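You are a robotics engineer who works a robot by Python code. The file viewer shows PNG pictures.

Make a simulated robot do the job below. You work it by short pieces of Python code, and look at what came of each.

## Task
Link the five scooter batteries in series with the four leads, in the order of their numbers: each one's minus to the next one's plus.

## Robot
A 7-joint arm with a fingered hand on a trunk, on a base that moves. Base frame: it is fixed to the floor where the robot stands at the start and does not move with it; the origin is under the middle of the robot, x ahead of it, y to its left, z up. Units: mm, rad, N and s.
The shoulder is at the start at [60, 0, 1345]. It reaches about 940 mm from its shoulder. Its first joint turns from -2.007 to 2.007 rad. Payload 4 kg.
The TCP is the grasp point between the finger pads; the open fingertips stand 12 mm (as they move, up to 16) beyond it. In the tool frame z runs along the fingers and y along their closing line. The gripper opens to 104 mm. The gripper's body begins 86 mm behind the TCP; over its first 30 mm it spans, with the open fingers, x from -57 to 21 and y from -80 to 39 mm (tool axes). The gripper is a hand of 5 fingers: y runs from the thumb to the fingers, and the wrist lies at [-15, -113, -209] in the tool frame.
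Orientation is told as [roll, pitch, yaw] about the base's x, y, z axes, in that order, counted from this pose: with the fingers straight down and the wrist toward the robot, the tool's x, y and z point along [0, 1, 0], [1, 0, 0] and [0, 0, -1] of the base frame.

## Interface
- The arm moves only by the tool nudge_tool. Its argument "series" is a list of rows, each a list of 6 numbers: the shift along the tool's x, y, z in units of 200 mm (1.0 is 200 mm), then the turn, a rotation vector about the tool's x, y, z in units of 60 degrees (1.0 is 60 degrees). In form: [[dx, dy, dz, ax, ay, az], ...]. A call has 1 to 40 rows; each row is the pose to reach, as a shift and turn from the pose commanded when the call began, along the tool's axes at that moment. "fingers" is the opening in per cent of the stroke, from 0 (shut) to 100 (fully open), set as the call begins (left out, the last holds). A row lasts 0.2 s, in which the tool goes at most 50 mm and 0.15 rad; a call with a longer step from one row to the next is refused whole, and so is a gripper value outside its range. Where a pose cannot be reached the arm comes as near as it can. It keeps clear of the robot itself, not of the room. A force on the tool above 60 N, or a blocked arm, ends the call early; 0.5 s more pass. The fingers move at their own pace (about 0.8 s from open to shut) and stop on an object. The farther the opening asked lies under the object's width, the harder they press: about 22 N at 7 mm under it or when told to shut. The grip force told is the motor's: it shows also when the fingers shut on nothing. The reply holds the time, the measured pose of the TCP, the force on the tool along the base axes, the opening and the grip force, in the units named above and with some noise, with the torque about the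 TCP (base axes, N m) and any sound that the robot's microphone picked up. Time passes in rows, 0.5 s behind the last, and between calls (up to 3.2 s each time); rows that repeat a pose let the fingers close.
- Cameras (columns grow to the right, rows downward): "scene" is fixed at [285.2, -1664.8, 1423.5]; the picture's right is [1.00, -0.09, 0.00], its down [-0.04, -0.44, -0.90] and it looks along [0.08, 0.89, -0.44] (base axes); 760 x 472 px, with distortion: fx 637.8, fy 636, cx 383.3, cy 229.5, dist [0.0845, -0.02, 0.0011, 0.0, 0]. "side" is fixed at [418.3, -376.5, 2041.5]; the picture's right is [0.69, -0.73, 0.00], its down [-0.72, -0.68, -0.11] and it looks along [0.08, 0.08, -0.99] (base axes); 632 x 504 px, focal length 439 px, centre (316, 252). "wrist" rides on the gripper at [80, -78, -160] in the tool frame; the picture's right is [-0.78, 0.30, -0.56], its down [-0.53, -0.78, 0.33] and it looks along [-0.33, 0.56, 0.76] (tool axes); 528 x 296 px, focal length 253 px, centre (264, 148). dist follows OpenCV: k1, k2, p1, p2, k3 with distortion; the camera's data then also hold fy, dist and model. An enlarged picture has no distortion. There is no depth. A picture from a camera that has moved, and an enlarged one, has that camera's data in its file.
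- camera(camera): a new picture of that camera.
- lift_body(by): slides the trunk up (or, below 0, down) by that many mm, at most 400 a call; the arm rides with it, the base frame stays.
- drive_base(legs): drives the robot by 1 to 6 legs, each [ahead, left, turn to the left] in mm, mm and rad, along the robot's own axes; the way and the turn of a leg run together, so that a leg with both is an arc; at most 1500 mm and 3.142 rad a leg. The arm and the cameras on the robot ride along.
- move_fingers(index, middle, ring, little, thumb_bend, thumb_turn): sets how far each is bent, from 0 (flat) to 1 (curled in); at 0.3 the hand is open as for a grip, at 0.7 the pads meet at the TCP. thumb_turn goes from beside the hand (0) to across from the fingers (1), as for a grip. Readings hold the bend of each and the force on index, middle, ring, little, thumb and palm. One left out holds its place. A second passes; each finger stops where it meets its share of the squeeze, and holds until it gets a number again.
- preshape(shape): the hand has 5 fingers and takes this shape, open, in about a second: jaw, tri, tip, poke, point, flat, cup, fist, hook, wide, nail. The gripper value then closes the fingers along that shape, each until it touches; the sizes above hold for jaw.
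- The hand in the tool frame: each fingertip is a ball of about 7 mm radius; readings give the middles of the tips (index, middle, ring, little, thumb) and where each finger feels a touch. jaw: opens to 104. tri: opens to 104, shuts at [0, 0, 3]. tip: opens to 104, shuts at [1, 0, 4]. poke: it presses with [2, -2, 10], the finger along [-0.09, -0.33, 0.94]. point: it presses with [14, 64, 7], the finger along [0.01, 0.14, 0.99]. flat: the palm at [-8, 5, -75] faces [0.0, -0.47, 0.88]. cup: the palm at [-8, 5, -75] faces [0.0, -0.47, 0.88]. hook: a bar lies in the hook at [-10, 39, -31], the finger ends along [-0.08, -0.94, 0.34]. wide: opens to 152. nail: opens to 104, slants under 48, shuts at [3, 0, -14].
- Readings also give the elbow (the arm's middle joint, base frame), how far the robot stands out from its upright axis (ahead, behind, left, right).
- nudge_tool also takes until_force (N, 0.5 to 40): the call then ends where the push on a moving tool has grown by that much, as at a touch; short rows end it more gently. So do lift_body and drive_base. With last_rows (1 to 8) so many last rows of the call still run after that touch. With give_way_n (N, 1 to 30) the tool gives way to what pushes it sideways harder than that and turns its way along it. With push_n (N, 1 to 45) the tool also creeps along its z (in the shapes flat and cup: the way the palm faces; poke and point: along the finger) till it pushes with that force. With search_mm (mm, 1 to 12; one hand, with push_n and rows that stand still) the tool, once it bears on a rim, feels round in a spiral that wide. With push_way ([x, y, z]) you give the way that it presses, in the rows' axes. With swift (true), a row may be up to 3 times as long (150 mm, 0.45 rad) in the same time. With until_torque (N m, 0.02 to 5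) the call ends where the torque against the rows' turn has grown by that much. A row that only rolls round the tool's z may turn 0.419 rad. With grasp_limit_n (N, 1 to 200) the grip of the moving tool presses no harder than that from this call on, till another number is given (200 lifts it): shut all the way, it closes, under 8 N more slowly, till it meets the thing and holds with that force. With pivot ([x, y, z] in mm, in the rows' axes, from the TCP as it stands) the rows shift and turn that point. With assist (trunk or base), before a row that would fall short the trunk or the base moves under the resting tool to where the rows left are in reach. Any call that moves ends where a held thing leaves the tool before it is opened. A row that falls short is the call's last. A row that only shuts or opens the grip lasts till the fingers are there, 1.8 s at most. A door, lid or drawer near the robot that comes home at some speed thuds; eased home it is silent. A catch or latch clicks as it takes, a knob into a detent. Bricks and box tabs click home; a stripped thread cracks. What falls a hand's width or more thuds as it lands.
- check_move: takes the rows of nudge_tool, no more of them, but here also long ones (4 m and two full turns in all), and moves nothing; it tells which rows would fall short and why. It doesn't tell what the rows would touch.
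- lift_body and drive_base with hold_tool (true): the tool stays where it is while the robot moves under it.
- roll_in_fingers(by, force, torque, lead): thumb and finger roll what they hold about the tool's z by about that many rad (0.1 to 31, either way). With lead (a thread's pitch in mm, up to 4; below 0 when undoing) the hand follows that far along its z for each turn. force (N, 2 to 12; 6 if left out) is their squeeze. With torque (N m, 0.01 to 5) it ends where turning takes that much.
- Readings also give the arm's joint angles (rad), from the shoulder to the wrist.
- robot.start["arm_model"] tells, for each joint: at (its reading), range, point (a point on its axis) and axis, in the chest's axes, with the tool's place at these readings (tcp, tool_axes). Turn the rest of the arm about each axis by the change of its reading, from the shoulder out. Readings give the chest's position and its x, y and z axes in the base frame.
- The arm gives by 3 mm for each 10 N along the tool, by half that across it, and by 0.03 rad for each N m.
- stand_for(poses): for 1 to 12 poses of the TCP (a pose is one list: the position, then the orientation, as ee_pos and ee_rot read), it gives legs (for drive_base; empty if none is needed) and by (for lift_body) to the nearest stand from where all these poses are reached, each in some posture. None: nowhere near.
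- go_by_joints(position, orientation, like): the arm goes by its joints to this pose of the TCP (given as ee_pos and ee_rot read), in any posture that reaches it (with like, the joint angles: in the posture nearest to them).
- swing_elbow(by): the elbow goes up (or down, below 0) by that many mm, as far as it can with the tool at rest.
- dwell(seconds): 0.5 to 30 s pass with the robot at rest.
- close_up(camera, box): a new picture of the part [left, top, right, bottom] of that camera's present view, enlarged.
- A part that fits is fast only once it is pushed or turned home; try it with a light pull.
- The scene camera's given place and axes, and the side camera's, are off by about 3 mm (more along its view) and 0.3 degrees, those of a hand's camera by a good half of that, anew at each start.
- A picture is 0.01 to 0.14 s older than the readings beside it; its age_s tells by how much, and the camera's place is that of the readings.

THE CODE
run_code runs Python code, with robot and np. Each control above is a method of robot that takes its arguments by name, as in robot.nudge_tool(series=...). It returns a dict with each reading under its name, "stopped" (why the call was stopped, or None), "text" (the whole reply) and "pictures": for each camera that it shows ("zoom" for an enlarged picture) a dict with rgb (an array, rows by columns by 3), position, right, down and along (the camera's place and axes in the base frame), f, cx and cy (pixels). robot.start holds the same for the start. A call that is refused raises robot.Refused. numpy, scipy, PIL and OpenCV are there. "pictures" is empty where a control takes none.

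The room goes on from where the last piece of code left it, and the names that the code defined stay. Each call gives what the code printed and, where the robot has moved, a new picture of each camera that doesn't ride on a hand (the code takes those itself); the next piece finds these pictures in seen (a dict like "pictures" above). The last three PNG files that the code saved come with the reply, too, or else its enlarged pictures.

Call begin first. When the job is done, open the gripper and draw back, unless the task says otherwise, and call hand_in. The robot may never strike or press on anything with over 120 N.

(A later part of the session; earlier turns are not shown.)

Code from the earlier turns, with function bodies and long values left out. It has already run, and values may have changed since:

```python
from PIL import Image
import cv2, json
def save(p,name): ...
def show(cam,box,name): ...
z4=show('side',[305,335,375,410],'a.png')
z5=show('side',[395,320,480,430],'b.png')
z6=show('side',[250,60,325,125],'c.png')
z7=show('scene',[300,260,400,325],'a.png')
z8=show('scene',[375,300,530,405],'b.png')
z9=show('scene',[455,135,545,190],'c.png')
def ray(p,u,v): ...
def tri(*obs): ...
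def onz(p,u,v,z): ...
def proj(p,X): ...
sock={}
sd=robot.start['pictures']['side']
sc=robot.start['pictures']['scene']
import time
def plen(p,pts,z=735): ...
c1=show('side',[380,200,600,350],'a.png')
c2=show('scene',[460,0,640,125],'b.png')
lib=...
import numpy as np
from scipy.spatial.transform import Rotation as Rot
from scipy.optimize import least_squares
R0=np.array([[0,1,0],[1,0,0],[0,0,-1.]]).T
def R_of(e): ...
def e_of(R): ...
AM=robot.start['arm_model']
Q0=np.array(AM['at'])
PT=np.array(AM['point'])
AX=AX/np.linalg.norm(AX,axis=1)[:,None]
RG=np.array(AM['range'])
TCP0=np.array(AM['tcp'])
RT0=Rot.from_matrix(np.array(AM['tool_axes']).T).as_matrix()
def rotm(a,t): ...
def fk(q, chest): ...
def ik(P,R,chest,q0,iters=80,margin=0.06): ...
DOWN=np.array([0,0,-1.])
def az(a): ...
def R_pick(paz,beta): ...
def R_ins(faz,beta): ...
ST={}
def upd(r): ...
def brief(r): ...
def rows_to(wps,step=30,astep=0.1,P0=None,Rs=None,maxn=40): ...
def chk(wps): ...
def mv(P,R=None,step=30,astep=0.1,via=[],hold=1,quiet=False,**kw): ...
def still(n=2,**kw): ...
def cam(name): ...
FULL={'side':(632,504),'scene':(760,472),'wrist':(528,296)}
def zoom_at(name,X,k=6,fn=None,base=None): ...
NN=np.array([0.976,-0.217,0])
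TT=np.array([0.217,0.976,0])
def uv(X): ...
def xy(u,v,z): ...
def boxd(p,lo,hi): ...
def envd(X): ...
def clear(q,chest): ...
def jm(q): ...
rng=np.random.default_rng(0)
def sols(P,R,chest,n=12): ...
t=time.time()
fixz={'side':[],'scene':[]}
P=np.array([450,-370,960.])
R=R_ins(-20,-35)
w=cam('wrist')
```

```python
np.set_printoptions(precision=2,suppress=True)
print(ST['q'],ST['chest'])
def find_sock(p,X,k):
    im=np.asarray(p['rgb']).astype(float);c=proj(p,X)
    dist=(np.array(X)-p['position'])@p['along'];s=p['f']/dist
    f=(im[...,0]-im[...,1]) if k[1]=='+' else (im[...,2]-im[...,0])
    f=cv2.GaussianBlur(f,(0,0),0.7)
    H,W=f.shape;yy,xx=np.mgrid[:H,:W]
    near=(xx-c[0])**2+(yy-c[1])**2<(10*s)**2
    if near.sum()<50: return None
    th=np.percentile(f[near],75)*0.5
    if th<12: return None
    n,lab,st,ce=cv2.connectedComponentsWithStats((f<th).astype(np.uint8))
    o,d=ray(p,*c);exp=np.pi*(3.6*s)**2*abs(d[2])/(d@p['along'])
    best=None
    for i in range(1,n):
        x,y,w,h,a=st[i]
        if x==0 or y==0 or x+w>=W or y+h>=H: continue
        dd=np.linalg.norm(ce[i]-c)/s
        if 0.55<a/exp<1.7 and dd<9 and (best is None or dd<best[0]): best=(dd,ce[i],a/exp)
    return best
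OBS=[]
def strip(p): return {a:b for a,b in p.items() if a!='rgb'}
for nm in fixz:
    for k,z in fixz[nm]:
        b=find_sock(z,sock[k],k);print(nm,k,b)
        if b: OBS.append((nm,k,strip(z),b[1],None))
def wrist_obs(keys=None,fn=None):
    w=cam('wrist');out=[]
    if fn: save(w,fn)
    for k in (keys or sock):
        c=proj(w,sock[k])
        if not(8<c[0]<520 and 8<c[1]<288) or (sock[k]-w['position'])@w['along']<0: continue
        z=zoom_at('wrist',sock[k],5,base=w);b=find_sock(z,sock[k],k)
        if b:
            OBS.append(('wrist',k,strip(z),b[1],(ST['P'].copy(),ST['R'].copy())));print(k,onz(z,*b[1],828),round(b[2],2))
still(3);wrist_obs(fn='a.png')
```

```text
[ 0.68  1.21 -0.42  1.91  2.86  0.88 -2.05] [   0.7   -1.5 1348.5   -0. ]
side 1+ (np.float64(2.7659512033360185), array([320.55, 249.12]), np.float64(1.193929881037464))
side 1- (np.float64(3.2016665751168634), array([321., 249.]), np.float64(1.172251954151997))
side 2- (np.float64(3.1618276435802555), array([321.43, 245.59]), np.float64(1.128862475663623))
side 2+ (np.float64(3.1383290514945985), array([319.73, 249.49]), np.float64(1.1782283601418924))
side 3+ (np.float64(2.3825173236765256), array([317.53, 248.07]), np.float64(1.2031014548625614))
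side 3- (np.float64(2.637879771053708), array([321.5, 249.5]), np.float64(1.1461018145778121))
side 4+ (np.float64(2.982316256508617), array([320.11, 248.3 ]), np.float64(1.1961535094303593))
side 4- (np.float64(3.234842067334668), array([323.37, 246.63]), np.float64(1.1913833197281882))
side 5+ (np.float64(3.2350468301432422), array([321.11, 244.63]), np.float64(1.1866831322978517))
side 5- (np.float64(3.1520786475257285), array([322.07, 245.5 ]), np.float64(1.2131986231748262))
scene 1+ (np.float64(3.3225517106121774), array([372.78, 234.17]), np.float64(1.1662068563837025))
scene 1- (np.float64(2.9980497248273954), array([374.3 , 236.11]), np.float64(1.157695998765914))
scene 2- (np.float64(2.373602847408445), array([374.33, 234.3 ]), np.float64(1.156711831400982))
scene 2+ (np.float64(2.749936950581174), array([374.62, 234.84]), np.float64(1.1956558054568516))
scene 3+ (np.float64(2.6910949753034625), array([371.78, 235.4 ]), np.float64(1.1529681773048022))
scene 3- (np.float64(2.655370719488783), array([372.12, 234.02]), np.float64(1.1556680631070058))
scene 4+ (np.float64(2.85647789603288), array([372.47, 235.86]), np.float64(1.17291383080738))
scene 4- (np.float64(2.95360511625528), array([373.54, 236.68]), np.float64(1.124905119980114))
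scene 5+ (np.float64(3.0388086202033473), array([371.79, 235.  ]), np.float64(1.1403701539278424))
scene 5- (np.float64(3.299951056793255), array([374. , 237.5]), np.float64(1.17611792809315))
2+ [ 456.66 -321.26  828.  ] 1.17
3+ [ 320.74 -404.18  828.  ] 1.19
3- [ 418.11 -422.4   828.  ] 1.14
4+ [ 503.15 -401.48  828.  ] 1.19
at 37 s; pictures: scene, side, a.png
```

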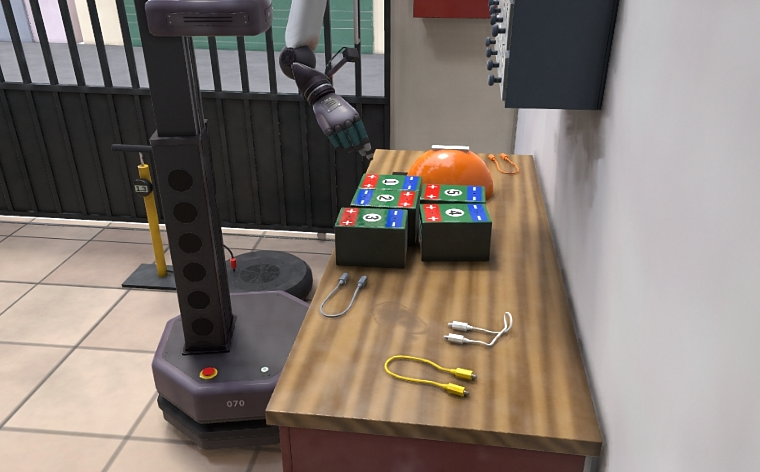

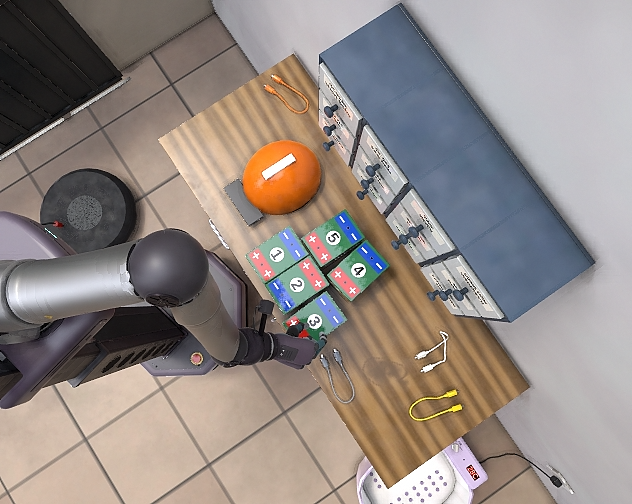

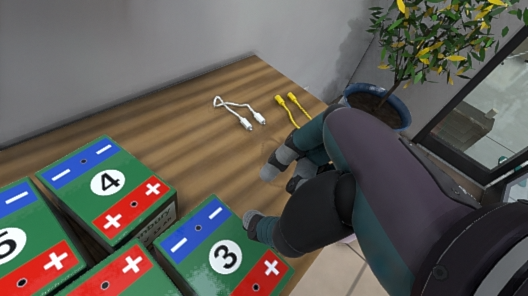

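```python
def smv(P,R=None,via=[],**kw):
    rows=rows_to(list(via)+[(P,R)],kw.get('step',30),kw.get('astep',0.1))
    r=robot.check_move(series=rows)
    if 'fall short' in r['text'].split('\n')[0] and not r['text'].lower().startswith('no'):
        raise RuntimeError(r['text'])
    return mv(P,R,via=via,**kw)
print(robot.check_move(series=[[0,0,-0.05,0,0,0]])['text'])
for P,R in [([480,-380,960],R_of([0,0,-0.5])),([490,-290,950],R_of([0,0,0.4])),([490,-370,920],R_ins(-50,35))]:
    smv(np.array(P,float),R,step=25,astep=0.08,hold=2);still(3);print(ST['q'],clear(ST['q'],ST['chest']));wrist_obs(fn='a.png')
```

```text
every row is in reach
fingertips at the last pose, as now bent (base frame): [[362.0, -439.0, 989.0], [326.0, -417.0, 1029.0], [308.0, -418.0, 1028.0], [294.0, -420.0, 1029.0], [351.0, -398.0, 984.0]]
pos [479.6, -380.4, 959.3] rot [-0.003, 0.003, -0.497] F [0.49, -0.02, -0.12] gap 26.2 ff 0.1 stop None
[ 0.48  1.22 -0.46  1.58  2.2   0.53 -2.12] 133.49259490973105
2+ [ 461.57 -323.28  828.  ] 1.1
3- [ 422.73 -424.7   828.  ] 1.13
4+ [ 508.07 -403.83  828.  ] 1.18
4- [ 607.04 -411.57  828.  ] 1.17
5+ [ 527.08 -285.1   828.  ] 1.14
5- [ 623.86 -306.9   828.  ] 1.14
pos [490.3, -289.5, 949.9] rot [-0.003, 0.002, 0.4] F [-0.31, 0.11, -0.07] gap 26.2 ff 0.0 stop None
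[ 0.47  1.27 -0.47  1.5   1.69  0.95 -2.41] 126.0393925166328
1+ [ 390.74 -200.14  828.  ] 1.14
1- [ 487.7  -221.84  828.  ] 1.12
2+ [ 465.8  -319.84  828.  ] 1.16
4+ [ 512.59 -400.5   828.  ] 1.19
5+ [ 531.52 -281.41  828.  ] 1.18
pos [490.7, -370.1, 919.9] rot [-0.612, -0.002, 0.704] F [0.58, -0.1, 0.85] gap 26.2 ff 0.0 stop None
[ 0.2   1.74 -1.02  1.5   2.56  1.41 -3.02] 156.84886373596692
2+ [ 469.25 -318.44  828.  ] 1.14
3- [ 429.63 -421.96  828.  ] 1.1
4+ [ 517.02 -400.74  828.  ] 1.15
4- [ 618.62 -408.7   828.  ] 1.14
5+ [ 536.44 -279.31  828.  ] 1.16
5- [ 635.84 -301.51  828.  ] 1.13
at 47 s; pictures: scene, side, a.png
```

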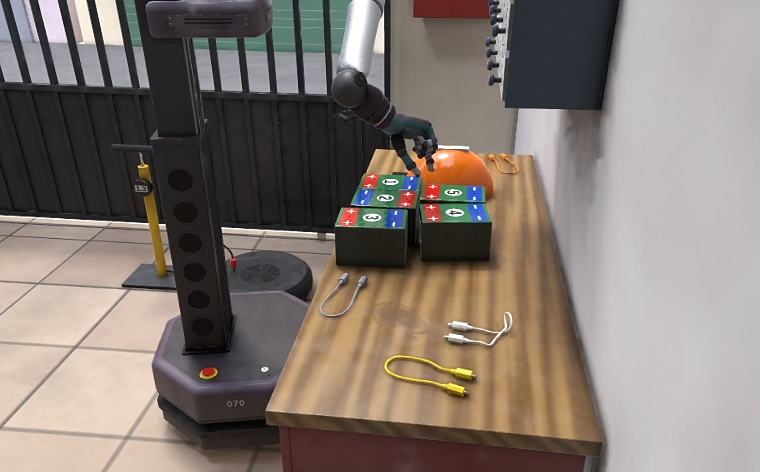

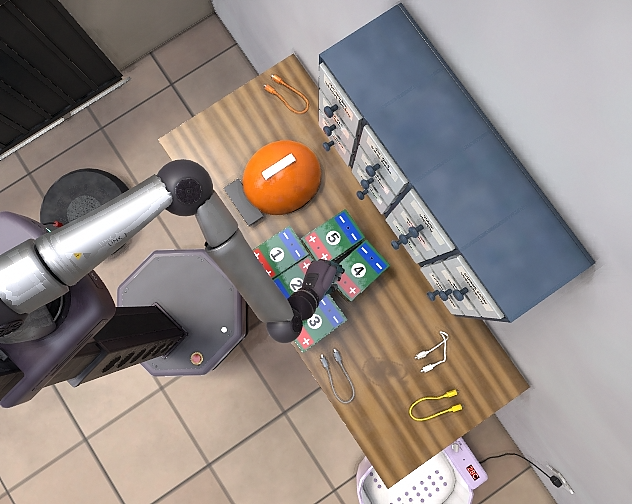

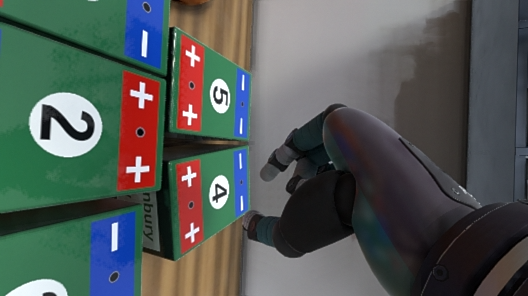

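```python
CAL={'side':np.zeros(6),'scene':np.zeros(6),'wrist':np.zeros(6)}
def fixcam(p,c):
    Rm=np.array([p['right'],p['down'],p['along']],float).T
    U,_,Vt=np.linalg.svd(Rm);Rm=U@Vt
    R2=Rm@Rot.from_rotvec(c[3:]).as_matrix()
    o=dict(p);o['position']=np.array(p['position'])+Rm@c[:3];o['right'],o['down'],o['along']=R2.T
    return o
KEYS=list(sock)
def bundle():
    def unpack(x):
        return {k:np.array([x[2*i],x[2*i+1],x[20]]) for i,k in enumerate(KEYS)},{'side':x[21:27],'scene':x[27:33],'wrist':x[33:39]}
    def res(x):
        S,C=unpack(x);r=[]
        for nm,k,p,px,pose in OBS:
            pp=fixcam(p,C[nm]);d=(S[k]-pp['position'])@pp['along']
            r+=list((proj(pp,S[k])-px)*d/p['f']/0.3)
        for nm,(a,b) in {'side':(3,.0052),'scene':(3,.0052),'wrist':(1.8,.003)}.items():
            r+=list(C[nm][:3]/a)+list(C[nm][3:]/b)
        return np.array(r)
    x0=np.r_[np.array([sock[k][:2] for k in KEYS]).ravel(),828,np.zeros(18)]
    s=least_squares(res,x0,x_scale=np.r_[np.ones(21),[1,1,1,.003,.003,.003]*3])
    S,C=unpack(s.x);print('rms mm',np.sqrt(np.mean(s.fun[:-18]**2))*0.3,'max',np.abs(s.fun[:-18]).max()*.3)
    cov=np.linalg.inv(s.jac.T@s.jac);print('sd',np.sqrt(np.diag(cov))[[0,1,20,33,34,35]])
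    return S,C
S_,C_=bundle()
for k in S_:print(k,S_[k])
for k in C_:print(k,C_[k][:3],np.degrees(C_[k][3:]))
```

```text
rms mm 0.14434996637296102 max 0.5041033280796308
sd [0.23 0.29 0.45 0.59 0.54 0.37]
1+ [ 385.09 -196.4   828.74]
1- [ 482.48 -218.01  828.74]
2- [ 363.36 -294.86  828.74]
2+ [ 460.8  -316.42  828.74]
3+ [ 323.97 -400.21  828.74]
3- [ 422.15 -418.46  828.74]
4+ [ 507.82 -397.12  828.74]
4- [ 607.22 -404.75  828.74]
5+ [ 526.56 -277.89  828.74]
5- [ 623.89 -299.59  828.74]
side [-0.53  0.63  3.71] [-0.13 -0.16 -0.11]
scene [ 0.96  0.49 -0.42] [ 0.02 -0.01  0.15]
wrist [-4.01 -0.48 -4.88] [ 0.08 -0.15 -0.1 ]
at 47 s; pictures: none, as the robot has not moved
```

```python
sock.update(S_);CAL.update(C_)
ZB=828.7
def C(name,p): return fixcam(p,CAL[name])
def zoom(name,X,k=6,fn=None): return C(name,zoom_at(name,X,k,fn))
def T2B(t): return ST['P']+ST['R']@np.array(t,float)
def B2T(X): return ST['R'].T@(np.array(X,float)-ST['P'])
def up(p,s):
    o=dict(p);o['rgb']=cv2.resize(np.asarray(p['rgb']),None,fx=s,fy=s,interpolation=cv2.INTER_CUBIC)
    o['f']=p['f']*s;o['cx']=(p['cx']+.5)*s-.5;o['cy']=(p['cy']+.5)*s-.5
    if 'fy' in p:o['fy']=p['fy']*s
    return o
def draw_ball(im,p,X,r,col=(255,0,255)):
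    c=proj(p,X);d=(X-p['position'])@p['along']
    cv2.circle(im,(int(c[0]*8),int(c[1]*8)),int(r*p['f']/d*8),col,1,cv2.LINE_AA,3)
r=still(3)
z=zoom('wrist',T2B([0,0,3]),4);z=up(z,2);im=z['rgb'].copy()
for i in (0,4): draw_ball(im,z,T2B(r['fingertips'][i]),7)
Image.fromarray(im).save('a.png')
z=zoom('scene',T2B([0,0,3]),6);im=np.array(z['rgb']).copy()
for i in (0,4): draw_ball(im,z,T2B(r['fingertips'][i]),7)
Image.fromarray(im).save('b.png')
print(r['fingertips'])
def listsols(P,R,ch,n=20):
    for q in sorted(sols(P,R,ch,n),key=lambda q:(q[5]>0,q[2])):
        print(q,'jm %.2f cl %.0f'%(jm(q),clear(q,ch)),np.round(fk(q,ch)[2][3]))
ch=np.array([0,0,1250,0.])
print('pick');listsols(np.array([310,-514,740.]),R_pick(65,55),ch)
print('ins');listsols(sock['4-']+[0,0,15],R_ins(-20,55),ch)
```

```text
[[0.7, 21.5, 4.7], [-8.0, -4.2, -48.2], [-24.9, -6.7, -55.2], [-36.2, -8.8, -61.7], [-0.4, -21.7, 3.1]]
pick
[ 1.24  2.2  -2.14  0.36 -0.   -1.46  1.98] jm 0.32 cl 57 [ 151. -265. 1043.]
[ 1.22  2.04 -1.19  0.36 -0.91 -1.38  1.83] jm 0.32 cl 57 [ 166. -292. 1092.]
[ 1.27  1.98 -0.79  0.36 -1.32 -1.32  1.8 ] jm 0.32 cl 57 [ 156. -305. 1112.]
[ 1.28  1.97 -0.71  0.36 -1.41 -1.3   1.8 ] jm 0.33 cl 57 [ 153. -308. 1116.]
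[ 1.28  1.96 -0.69  0.36 -1.43 -1.3   1.8 ] jm 0.32 cl 57 [ 151. -308. 1116.]
[ 1.38  1.92 -0.16  0.36 -2.   -1.2   1.81] jm 0.33 cl 57 [ 121. -321. 1130.]
[ 1.4   1.92 -0.08  0.36 -2.09 -1.18  1.82] jm 0.32 cl 57 [ 116. -322. 1130.]
[ 1.52  1.95  0.54  0.36 -2.8  -1.11  1.92] jm 0.06 cl 57 [  75. -323. 1122.]
[ 1.61  2.03  1.13  0.36  2.8  -1.1   2.05] jm 0.06 cl 57 [  49. -312. 1095.]
[ 1.61  2.04  1.19  0.36  2.74 -1.11  2.06] jm 0.12 cl 57 [  48. -310. 1092.]
[ 1.24  2.01 -1.    0.36  2.04  1.35 -1.33] jm 0.33 cl 57 [ 163. -298. 1102.]
[ 1.5   1.94  0.42  0.36  0.49  1.12 -1.25] jm 0.33 cl 57 [  83. -324. 1125.]
[ 1.52  1.95  0.54  0.36  0.35  1.11 -1.22] jm 0.32 cl 57 [  76. -323. 1121.]
[ 1.54  1.96  0.66  0.36  0.21  1.1  -1.2 ] jm 0.32 cl 57 [  69. -322. 1117.]
[ 1.58  1.99  0.91  0.36 -0.08  1.1  -1.14] jm 0.32 cl 57 [  57. -317. 1107.]
ins
[ 0.5   2.24 -2.02  0.83  0.29 -1.55  0.22] jm 0.46 cl 23 [ 302. -129. 1034.]
[ 0.52  1.82 -1.02  0.83 -0.69 -1.46 -0.19] jm 0.54 cl 23 [ 355. -167. 1164.]
[ 0.52  1.82 -1.02  0.83 -0.7  -1.46 -0.19] jm 0.55 cl 23 [ 355. -167. 1165.]
[ 0.81  1.61 -0.22  0.83 -1.49 -1.15 -0.36] jm 0.79 cl 24 [ 301. -252. 1237.]
[ 0.85  1.6  -0.14  0.83 -1.56 -1.11 -0.36] jm 0.79 cl 23 [ 292. -260. 1239.]
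[ 0.93  1.6   0.06  0.83 -1.77 -1.02 -0.35] jm 0.79 cl 23 [ 268. -279. 1240.]
[ 1.25  1.76  0.85  0.83 -2.79 -0.76 -0.05] jm 0.07 cl 23 [ 168. -325. 1186.]
[ 1.35  1.94  1.3   0.83  2.8  -0.75  0.24] jm 0.06 cl 23 [ 131. -318. 1126.]
[ 1.37  2.09  1.64  0.83  2.33 -0.84  0.42] jm 0.53 cl 23 [ 121. -297. 1078.]
[ 0.68  1.66 -0.54  0.83  1.97  1.29  2.82] jm 0.18 cl 23 [ 331. -217. 1218.]
[0.99 1.61 0.18 0.83 1.24 0.97 2.81] jm 0.19 cl 23 [ 253. -290. 1238.]
[1.01 1.61 0.22 0.83 1.19 0.95 2.82] jm 0.18 cl 23 [ 247. -294. 1237.]
[1.11 1.65 0.47 0.83 0.89 0.86 2.89] jm 0.11 cl 23 [ 215. -311. 1224.]
[1.16 1.68 0.59 0.83 0.72 0.82 2.94] jm 0.06 cl 23 [ 198. -318. 1213.]
[ 1.34  1.9   1.23  0.83 -0.23  0.75 -2.94] jm 0.06 cl 23 [ 135. -320. 1136.]
at 48 s; pictures: scene, side, a.png, b.png
```

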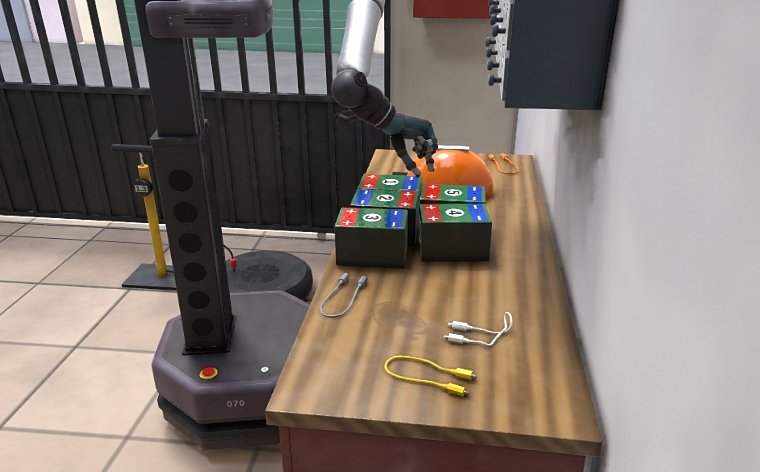

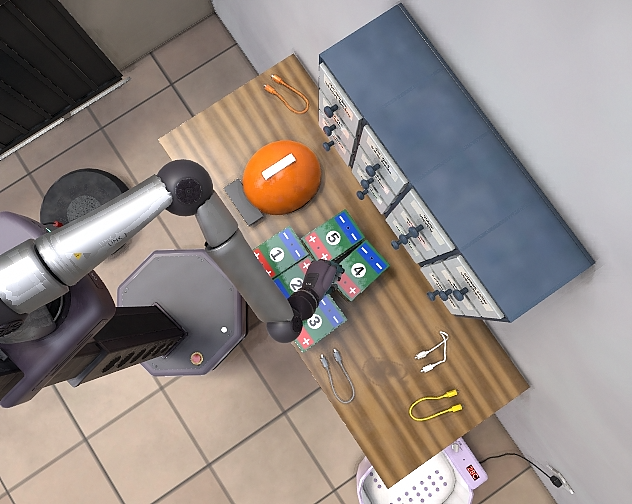

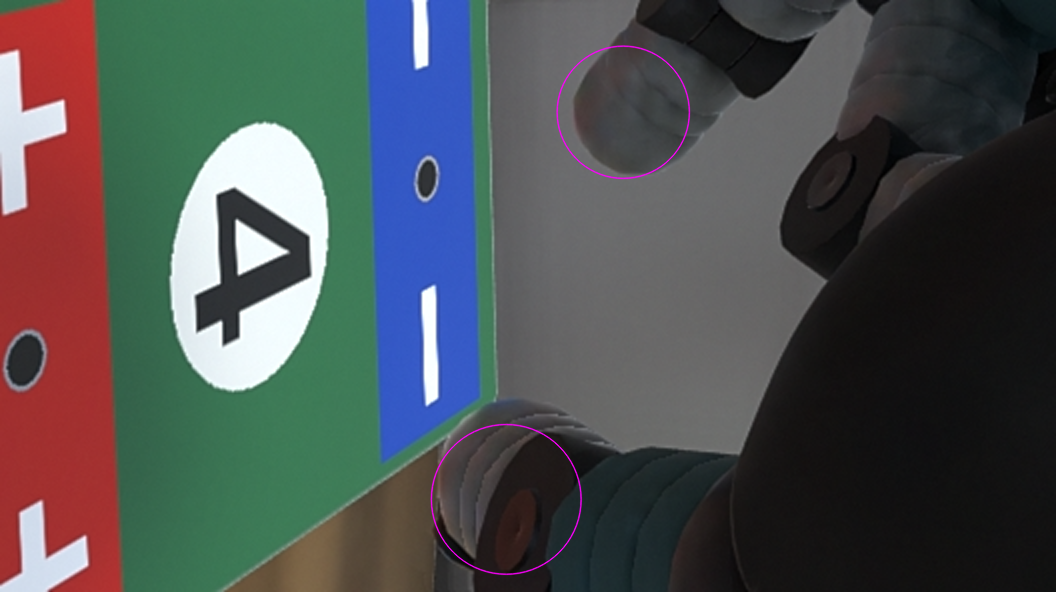

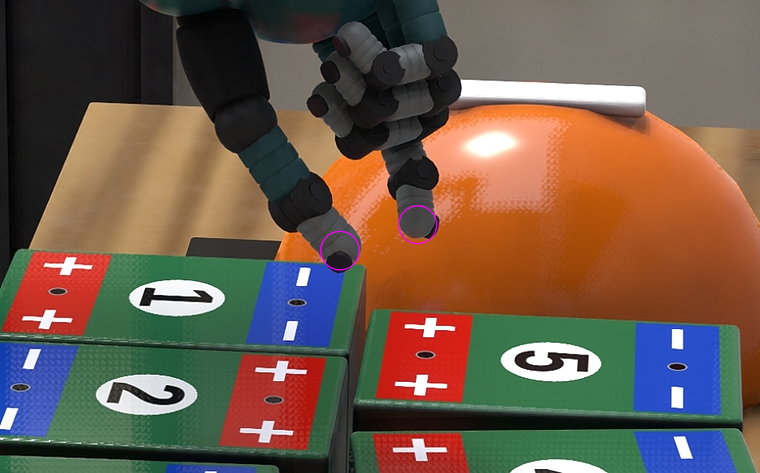

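```python
P=np.array([290,-450,1080.]);R=R_pick(75,75)
smv(P,R,via=[(np.array([440,-380,990.]),R_of([-0.2,0,0.3]))],step=30,astep=0.1)
q=ST['q'].copy();print(q,ST['chest'])
ql=q.copy();ql[4]-=np.pi;ql[5]*=-1;ql[6]+=np.pi
print(ql,fk(ql,ST['chest'])[0])
ps=np.array([fk(q+(ql-q)*s,ST['chest'])[0] for s in np.linspace(0,1,9)]);print(ps,[round(clear(q+(ql-q)*s,ST['chest'])) for s in np.linspace(0,1,9)])
```

```text
pos [289.7, -448.9, 1080.2] rot [0.26, -0.002, -0.268] F [0.1, -0.3, -0.6] gap 26.2 ff 0.1 stop None
[ 0.65  1.4  -1.19  1.55  1.93  1.64 -1.87] [   1.3   -2.  1346.6    0. ]
[ 0.65  1.4  -1.19  1.55 -1.22 -1.64  1.28] [ 290.77 -448.07 1082.58]
[[ 290.91 -448.1  1082.63]
 [ 178.18 -462.68 1043.34]
 [  70.47 -501.13 1061.  ]
 [  10.18 -568.28 1117.3 ]
 [  24.31 -646.29 1173.23]
 [ 105.23 -696.96 1189.28]
 [ 208.71 -681.29 1154.39]
 [ 279.67 -587.84 1100.39]
 [ 290.77 -448.07 1082.58]] [237, 237, 237, 237, 237, 237, 237, 237, 237]
at 51 s; pictures: scene, side
```

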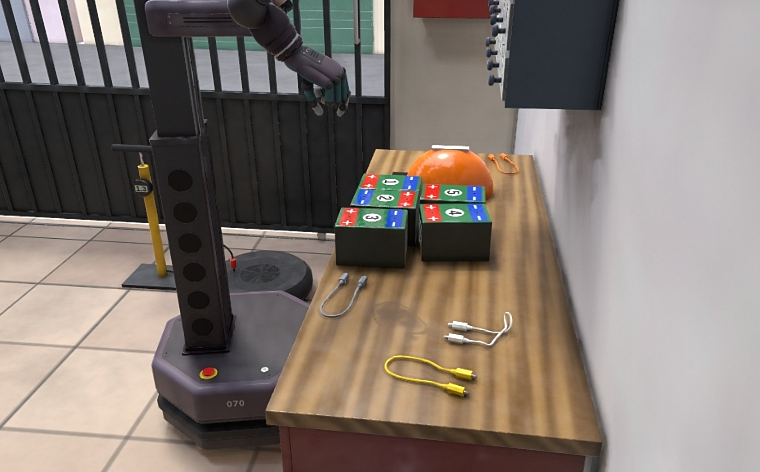

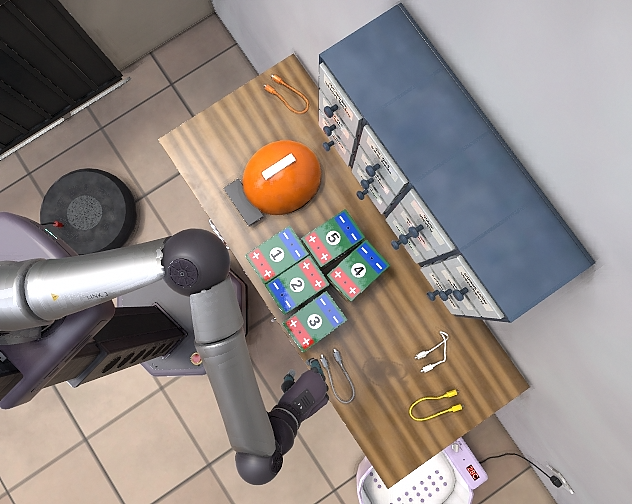

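```python
def gbj(q):
    p,R,_,_=fk(q,ST['chest'])
    r=upd(robot.go_by_joints(position=[float(x) for x in p],orientation=[float(x) for x in e_of(R)],like=[float(x) for x in q]));brief(r);print(ST['q'],ST['chest']);return r
qa=q+(ql-q)*0.45;qa[5]=0.3
qb=q+(ql-q)*0.62;qb[5]=-0.4
try:
    gbj(qa);gbj(qb);gbj(ql)
except robot.Refused as e: print('refused',e)
```

```text
pos [-0.1, -588.9, 1139.3] rot [-1.049, 0.231, -1.453] F [0.4, -0.4, -0.6] gap 26.2 ff 0.1 stop None
[ 0.65  1.38 -1.18  1.55  0.46  0.3  -0.41] [   1.6   -0.4 1345.6    0. ]
pos [102.4, -696.2, 1189.6] rot [-1.117, -0.128, -0.882] F [0.3, 0.9, 0.0] gap 26.2 ff 0.0 stop None
[ 0.64  1.4  -1.2   1.57 -0.02 -0.41  0.09] [   1.7   -3.1 1347.2    0. ]
pos [290.4, -448.7, 1084.5] rot [0.261, -0.002, -0.267] F [0.1, -0.3, -1.6] gap 26.2 ff 0.1 stop None
[ 0.66  1.36 -1.16  1.56 -1.25 -1.61  1.27] [   0.5   -2.4 1346.2    0. ]
at 58 s; pictures: scene, side
```

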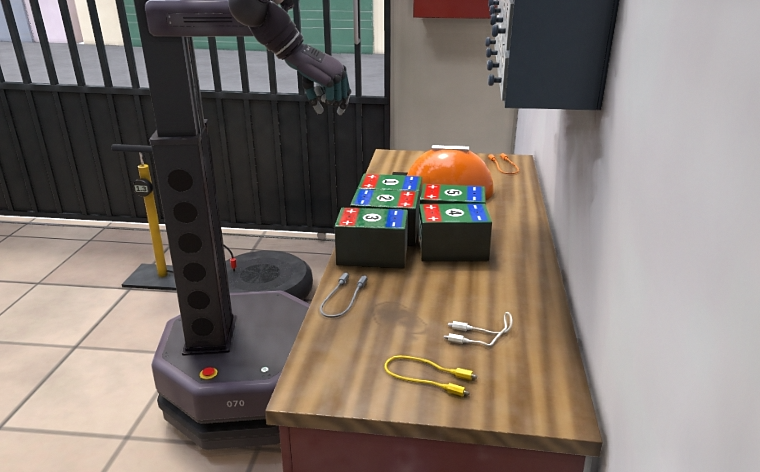

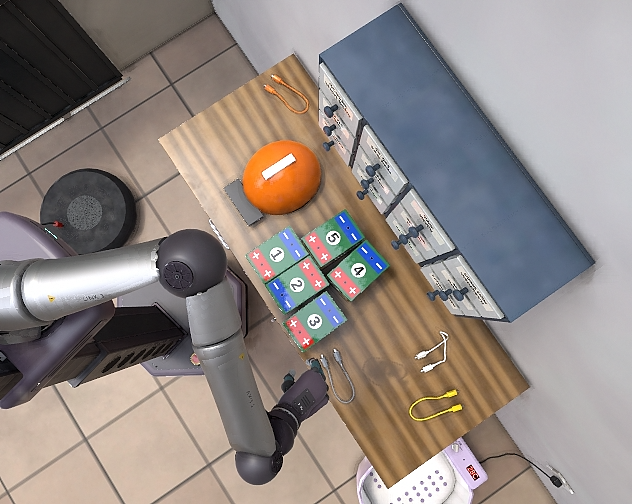

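```python
for nm,a,b in [('g1',(z4,233,232),(z7,305,175)),('g2',(z4,321,193),(z7,442,197)),('w tip',(z5,211,175),(z8,360,110)),('y tip',(z5,415,326),(z8,491,346)),('o',(z6,223,258),(z9,337,217))]:
    print(nm,tri((C('side',a[0]),*a[1:]),(C('scene',b[0]),*b[1:])))
A=onz(C('side',z4),194,131,739);B=onz(C('side',z4),233,232,739);print((A+B)/2)
r=upd(robot.lift_body(by=-170));brief(r)
G=(A+B)/2
GT=np.array([0.3,0,3.6])
def tcp_for(X,R,t=None): return np.array(X,float)-R@(GT if t is None else np.array(t,float))
R=R_pick(65,55)
smv(tcp_for(G+[0,0,45],R),R,via=[(tcp_for(G+[-5,-15,150],R),R)],step=20,astep=0.08,hold=3)
print(ST['q'],ST['chest'])
zw=zoom('wrist',G,5,'a.png');zs=zoom('scene',G+[0,0,20],6,'b.png');zd=zoom('side',G,6,'c.png')
```

```text
g1 (array([ 296.13, -533.87,  738.37]), [0.3, 0.3])
g2 (array([ 334.17, -550.05,  738.76]), [0.3, 0.3])
w tip (array([ 492.54, -694.7 ,  737.61]), [0.1, 0.1])
y tip (array([ 512.07, -849.11,  739.63]), [0.4, 0.4])
o (array([794.16, 158.59, 737.71]), [0.1, 0.1])
[ 305.57 -513.06  739.  ]
pos [289.8, -447.7, 915.3] rot [0.259, -0.004, -0.267] F [-0.4, -0.2, 0.9] gap 26.2 ff 0.0 stop None
pos [305.2, -515.9, 784.5] rot [0.615, 0.001, -0.431] F [0.27, -0.14, -0.23] gap 26.2 ff 0.1 stop None
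[ 1.06  1.7  -0.94  0.86 -1.2  -1.54  1.7 ] [   1.2   -1.4 1176.9    0. ]
at 65 s; pictures: scene, side, a.png, b.png, c.png
```

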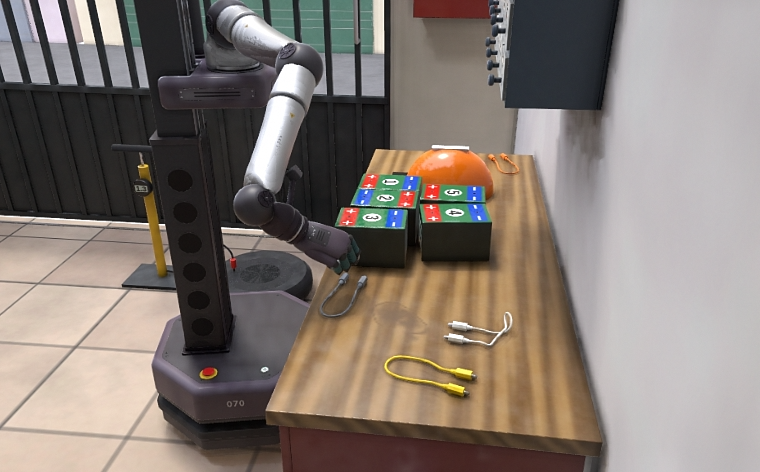

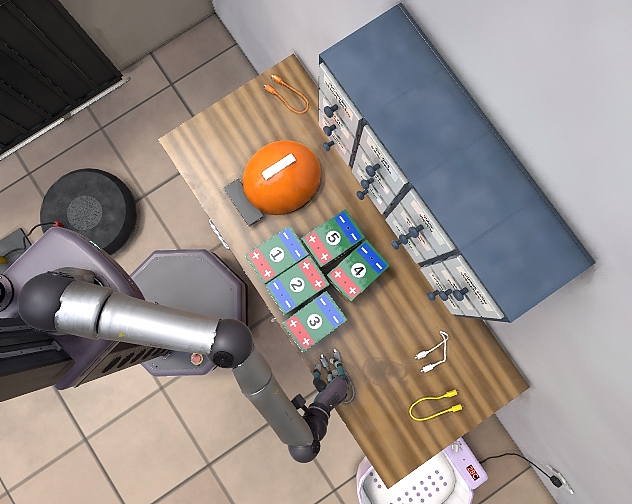

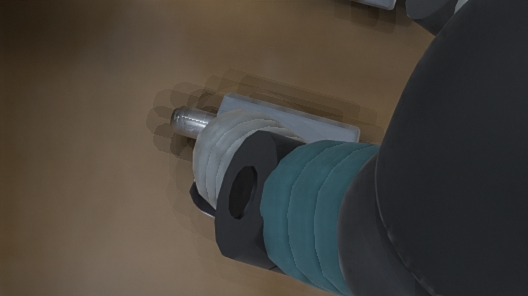

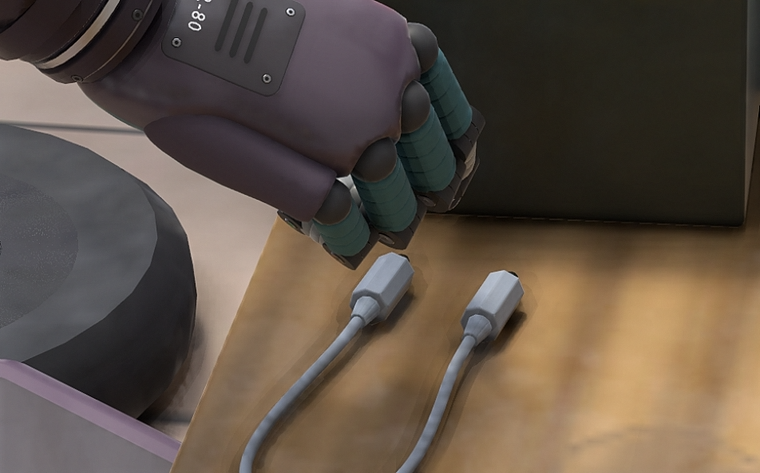

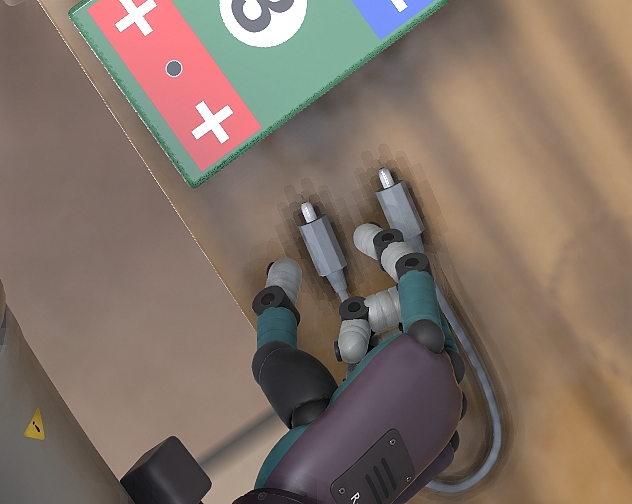

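```python
PL=dict(L=27.,W=14.,pin=9.5,pd=5.6,cone=10.)
def draw_plug(im,p,X,a,col=(255,0,255),side=None):
    a=np.array(a,float);a/=np.linalg.norm(a)
    s=np.cross(a,[0,0,1.]) if side is None else np.array(side,float)
    if np.linalg.norm(s)<1e-3:s=np.array([1.,0,0])
    s=s-a*(s@a);s/=np.linalg.norm(s);t=np.cross(a,s)
    def ring(d,r,n=8): return [X+a*d+r*(s*np.cos(h)+t*np.sin(h)) for h in (np.arange(n)+.5)*2*np.pi/n]
    def hull(P):
        h=cv2.convexHull((np.array([proj(p,x) for x in P])*8).astype(np.int32));cv2.polylines(im,[h],True,col,1,cv2.LINE_AA,3)
    L=PL['L']/2;r=PL['W']/2/np.cos(np.pi/8);pr=PL['pd']/2
    hull(ring(L,r)+ring(-L,r))
    hull(ring(L,pr,16)+sum([ring(L+PL['pin']-pr+pr*np.sin(h),pr*np.cos(h),16) for h in np.linspace(0,np.pi/2,5)],[]))
    hull(ring(-L,4.5,16)+ring(-L-PL['cone'],3,16))
def view(name,Xc,k,fn,plugs=[],s=2,tips=False,marks=[],gain=1.0):
    z=up(zoom(name,Xc,k),s);im=np.clip(z['rgb']*gain,0,255).astype(np.uint8)
    for X,a in plugs: draw_plug(im,z,np.array(X,float),a,side=ST['R'][:,1] if abs(a[2])>0.7 else None)
    if tips:
        for i in (0,4): draw_ball(im,z,T2B(ST['r']['fingertips'][i]),7,(0,255,255))
    for X in marks: draw_ball(im,z,np.array(X,float),0.6,(255,255,0))
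    Image.fromarray(im).save(fn);return z
A=onz(zd,305,202,738);B=onz(zd,343,298,738);print(A,B,np.degrees(np.arctan2(*(A-B)[1::-1])))
G=(A+B)/2
smv(tcp_for(G+[0,0,16],R),R,step=8,hold=3)
zw=view('wrist',G,5,'a.png',[(G,az(65))],tips=True,gain=1.4);zd=view('side',G,6,'b.png',[(G,az(65))],tips=True);zs=view('scene',G,6,'c.png',[(G,az(65))],s=1.5)
```

```text
[ 314.48 -492.37  738.  ] [ 294.13 -536.83  738.  ] 65.40558633974288
pos [304.8, -516.9, 757.9] rot [0.606, -0.002, -0.442] F [-0.25, -0.08, -0.43] gap 26.2 ff 0.0 stop None
at 66 s; pictures: scene, side, a.png, b.png, c.png
```

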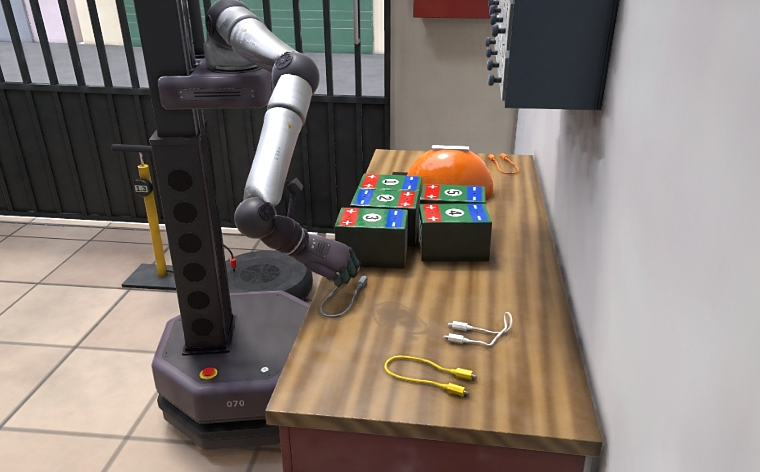

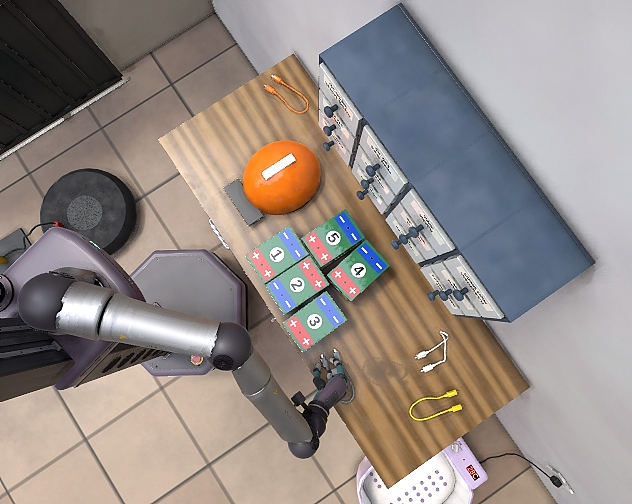

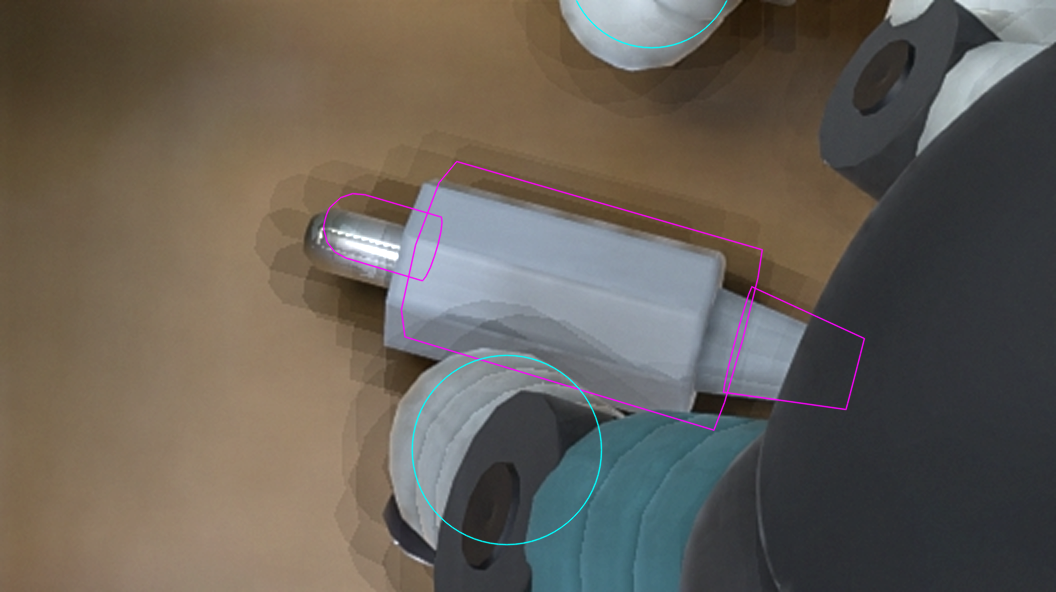

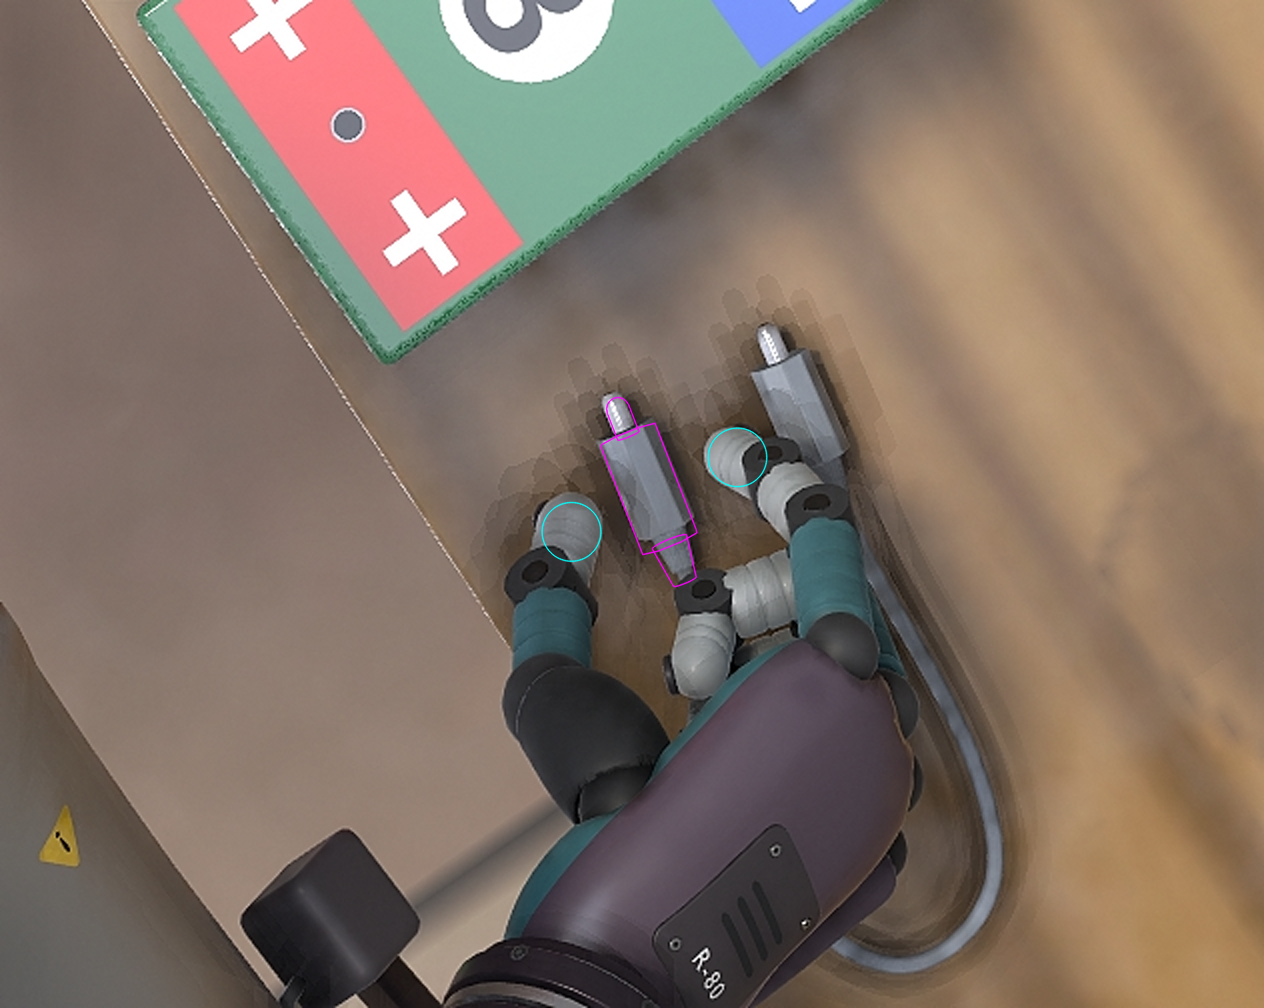

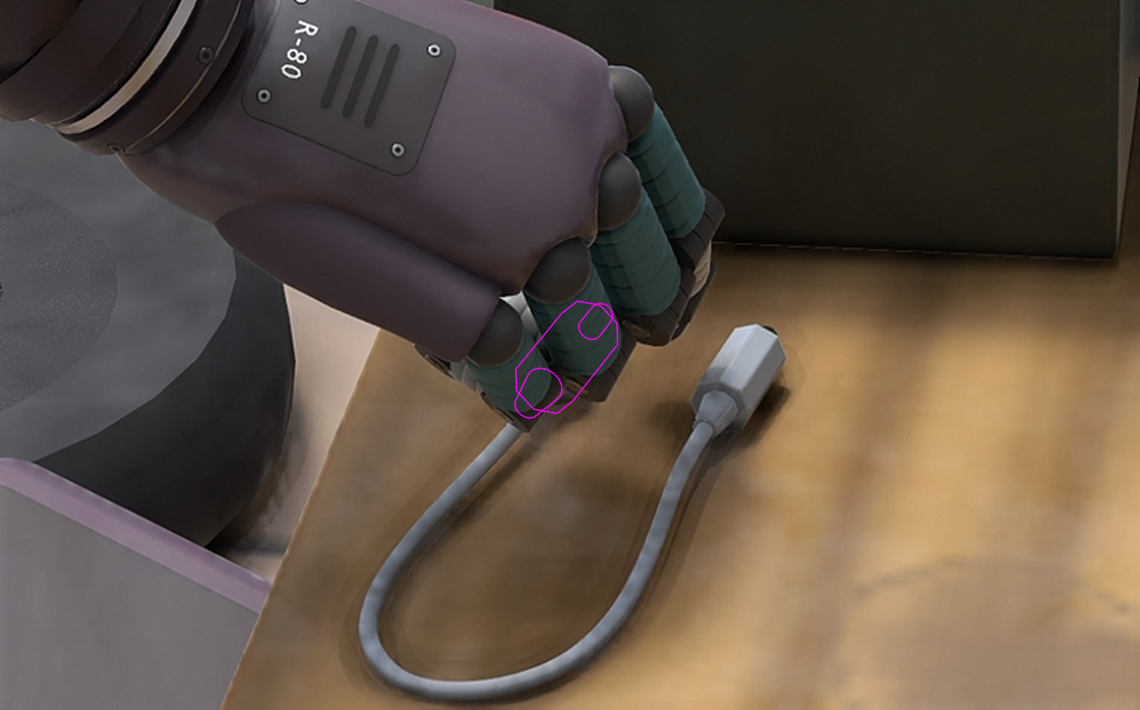

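```python
PL.update(L=26.,pin=10.,pd=6.)
r=mv(tcp_for(G+[0,0,4],R),R,step=6,hold=1)
r=mv(tcp_for(G+[0,0,-3],R),R,step=1,hold=0,until_force=2)
print(r['finger forces'],T2B(r['fingertips'][0]),T2B(r['fingertips'][4]))
r=still(3);print(r['text'])
zw=view('wrist',G,5,'a.png',[(G,az(65))],tips=True,gain=1.4)
```

```text
pos [302.8, -517.3, 744.7] rot [0.617, 0.003, -0.439] F [-0.7, 0.8, -0.7] gap 26.2 ff 0.2 stop None
pos [303.2, -518.0, 742.1] rot [0.61, 0.002, -0.435] F [-0.2, -0.5, 0.6] gap 30.1 ff 0.1 stop stopped in row 4: the force on the tool changed by as much as was asked; the commanded pose now lies on the row's line, as far along as the tool got
[0.1, 0.1, 0.0, 0.0, 0.2, 0.1] [ 322.64 -525.51  739.73] [ 284.13 -507.54  739.37]
clock: 69.0
ee_pos: [303.4, -518.0, 742.3]
ee_rot: [0.61, 0.002, -0.433]
contact_force: [0.2, -0.2, 0.0]
mean force: [-0.07, -0.07, 0.28]
torque: [-0.02, 0.0, 0.03]
finger_gap: 29.9
finger_force: 0.0
shape: tip
bend: [0.6, 0.93, 0.95, 0.96, 0.59, 1.0]
finger forces: [0.0, 0.0, 0.0, 0.1, 0.0, 0.1]
fingertips: [[-0.2, 20.8, 2.7], [-8.0, -4.1, -47.0], [-24.9, -6.7, -55.2], [-36.2, -8.8, -61.7], [-0.4, -21.7, 3.1]]
joint angles: [1.107, 1.785, -0.918, 0.744, -1.183, -1.482, 1.705]
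elbow: [212.0, -306.8, 1100.0]
joints allow a turn about the tool's z of: [1.222, -0.349]
trunk travel left (down, up): [-756.0, 234.0]
robot x, y, heading: [2.5, -1.1, 0.003]
stands out: [343.0, 276.0, 276.0, 648.0]
chest position: [1.1, -1.4, 1176.9]
chest axes: [[1.0, 0.0, -0.0007], [0.0, 1.0, 0.0015], [0.0007, -0.0015, 1.0]]
at 69 s; pictures: scene, side, a.png
```

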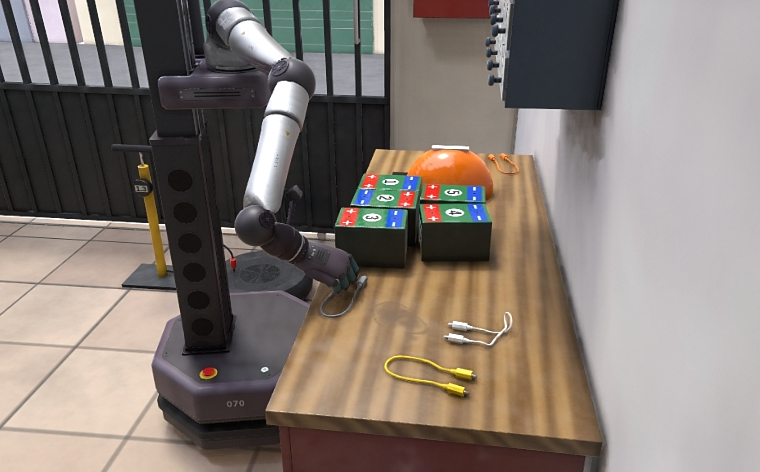

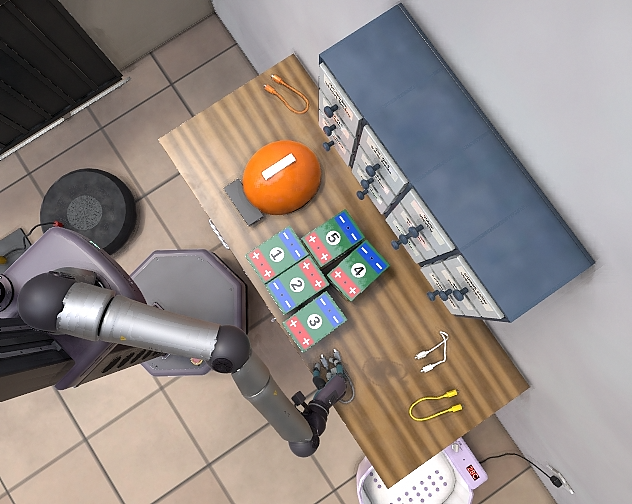

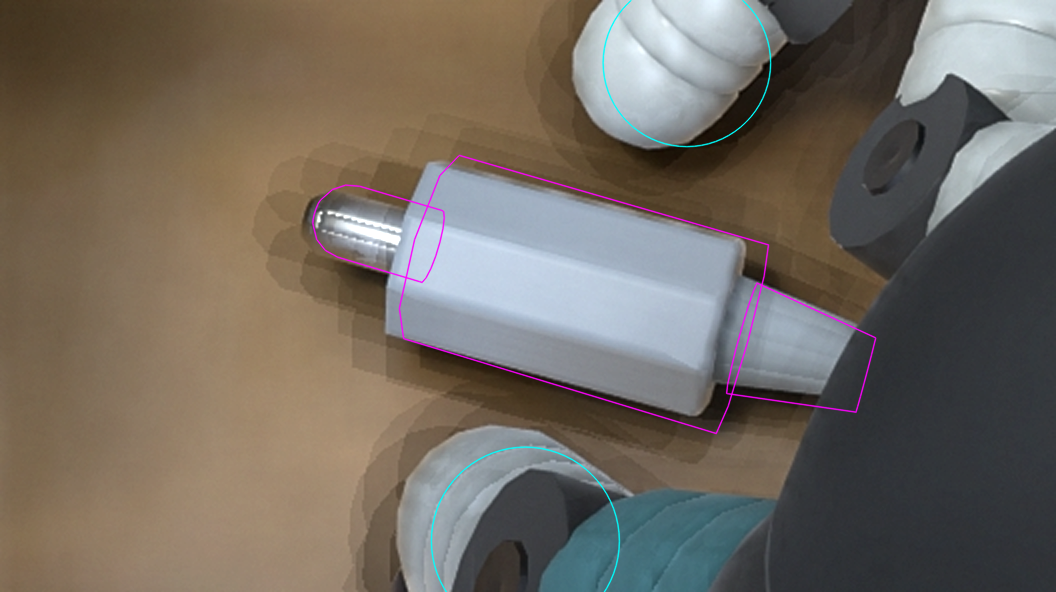

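```python
def rel(d,n=1,hold=4,**kw):
    d=ST['R'].T@np.array(d,float)/200
    rows=[[float(x) for x in d*(i+1)/n]+[0,0,0] for i in range(n)];rows+=[rows[-1]]*hold
    return upd(robot.nudge_tool(series=rows,**kw))
for i in range(5):
    r=rel([0,0,-0.7])
    print(r['ee_pos'],r['mean force'],r['finger forces'])
    if r['mean force'][2]>1.0:break
print([l for l in r['text'].split('\n') if 'touch' in l or 'feel' in l])
```

```text
[302.3, -516.6, 740.6] [-0.31, -0.22, 1.68] [0.0, 0.0, 0.0, 0.0, 2.1, 0.0]
['touch: [-, -, -, -, [-4.4, -18.3, 11.3]]']
at 71 s; pictures: scene, side
```

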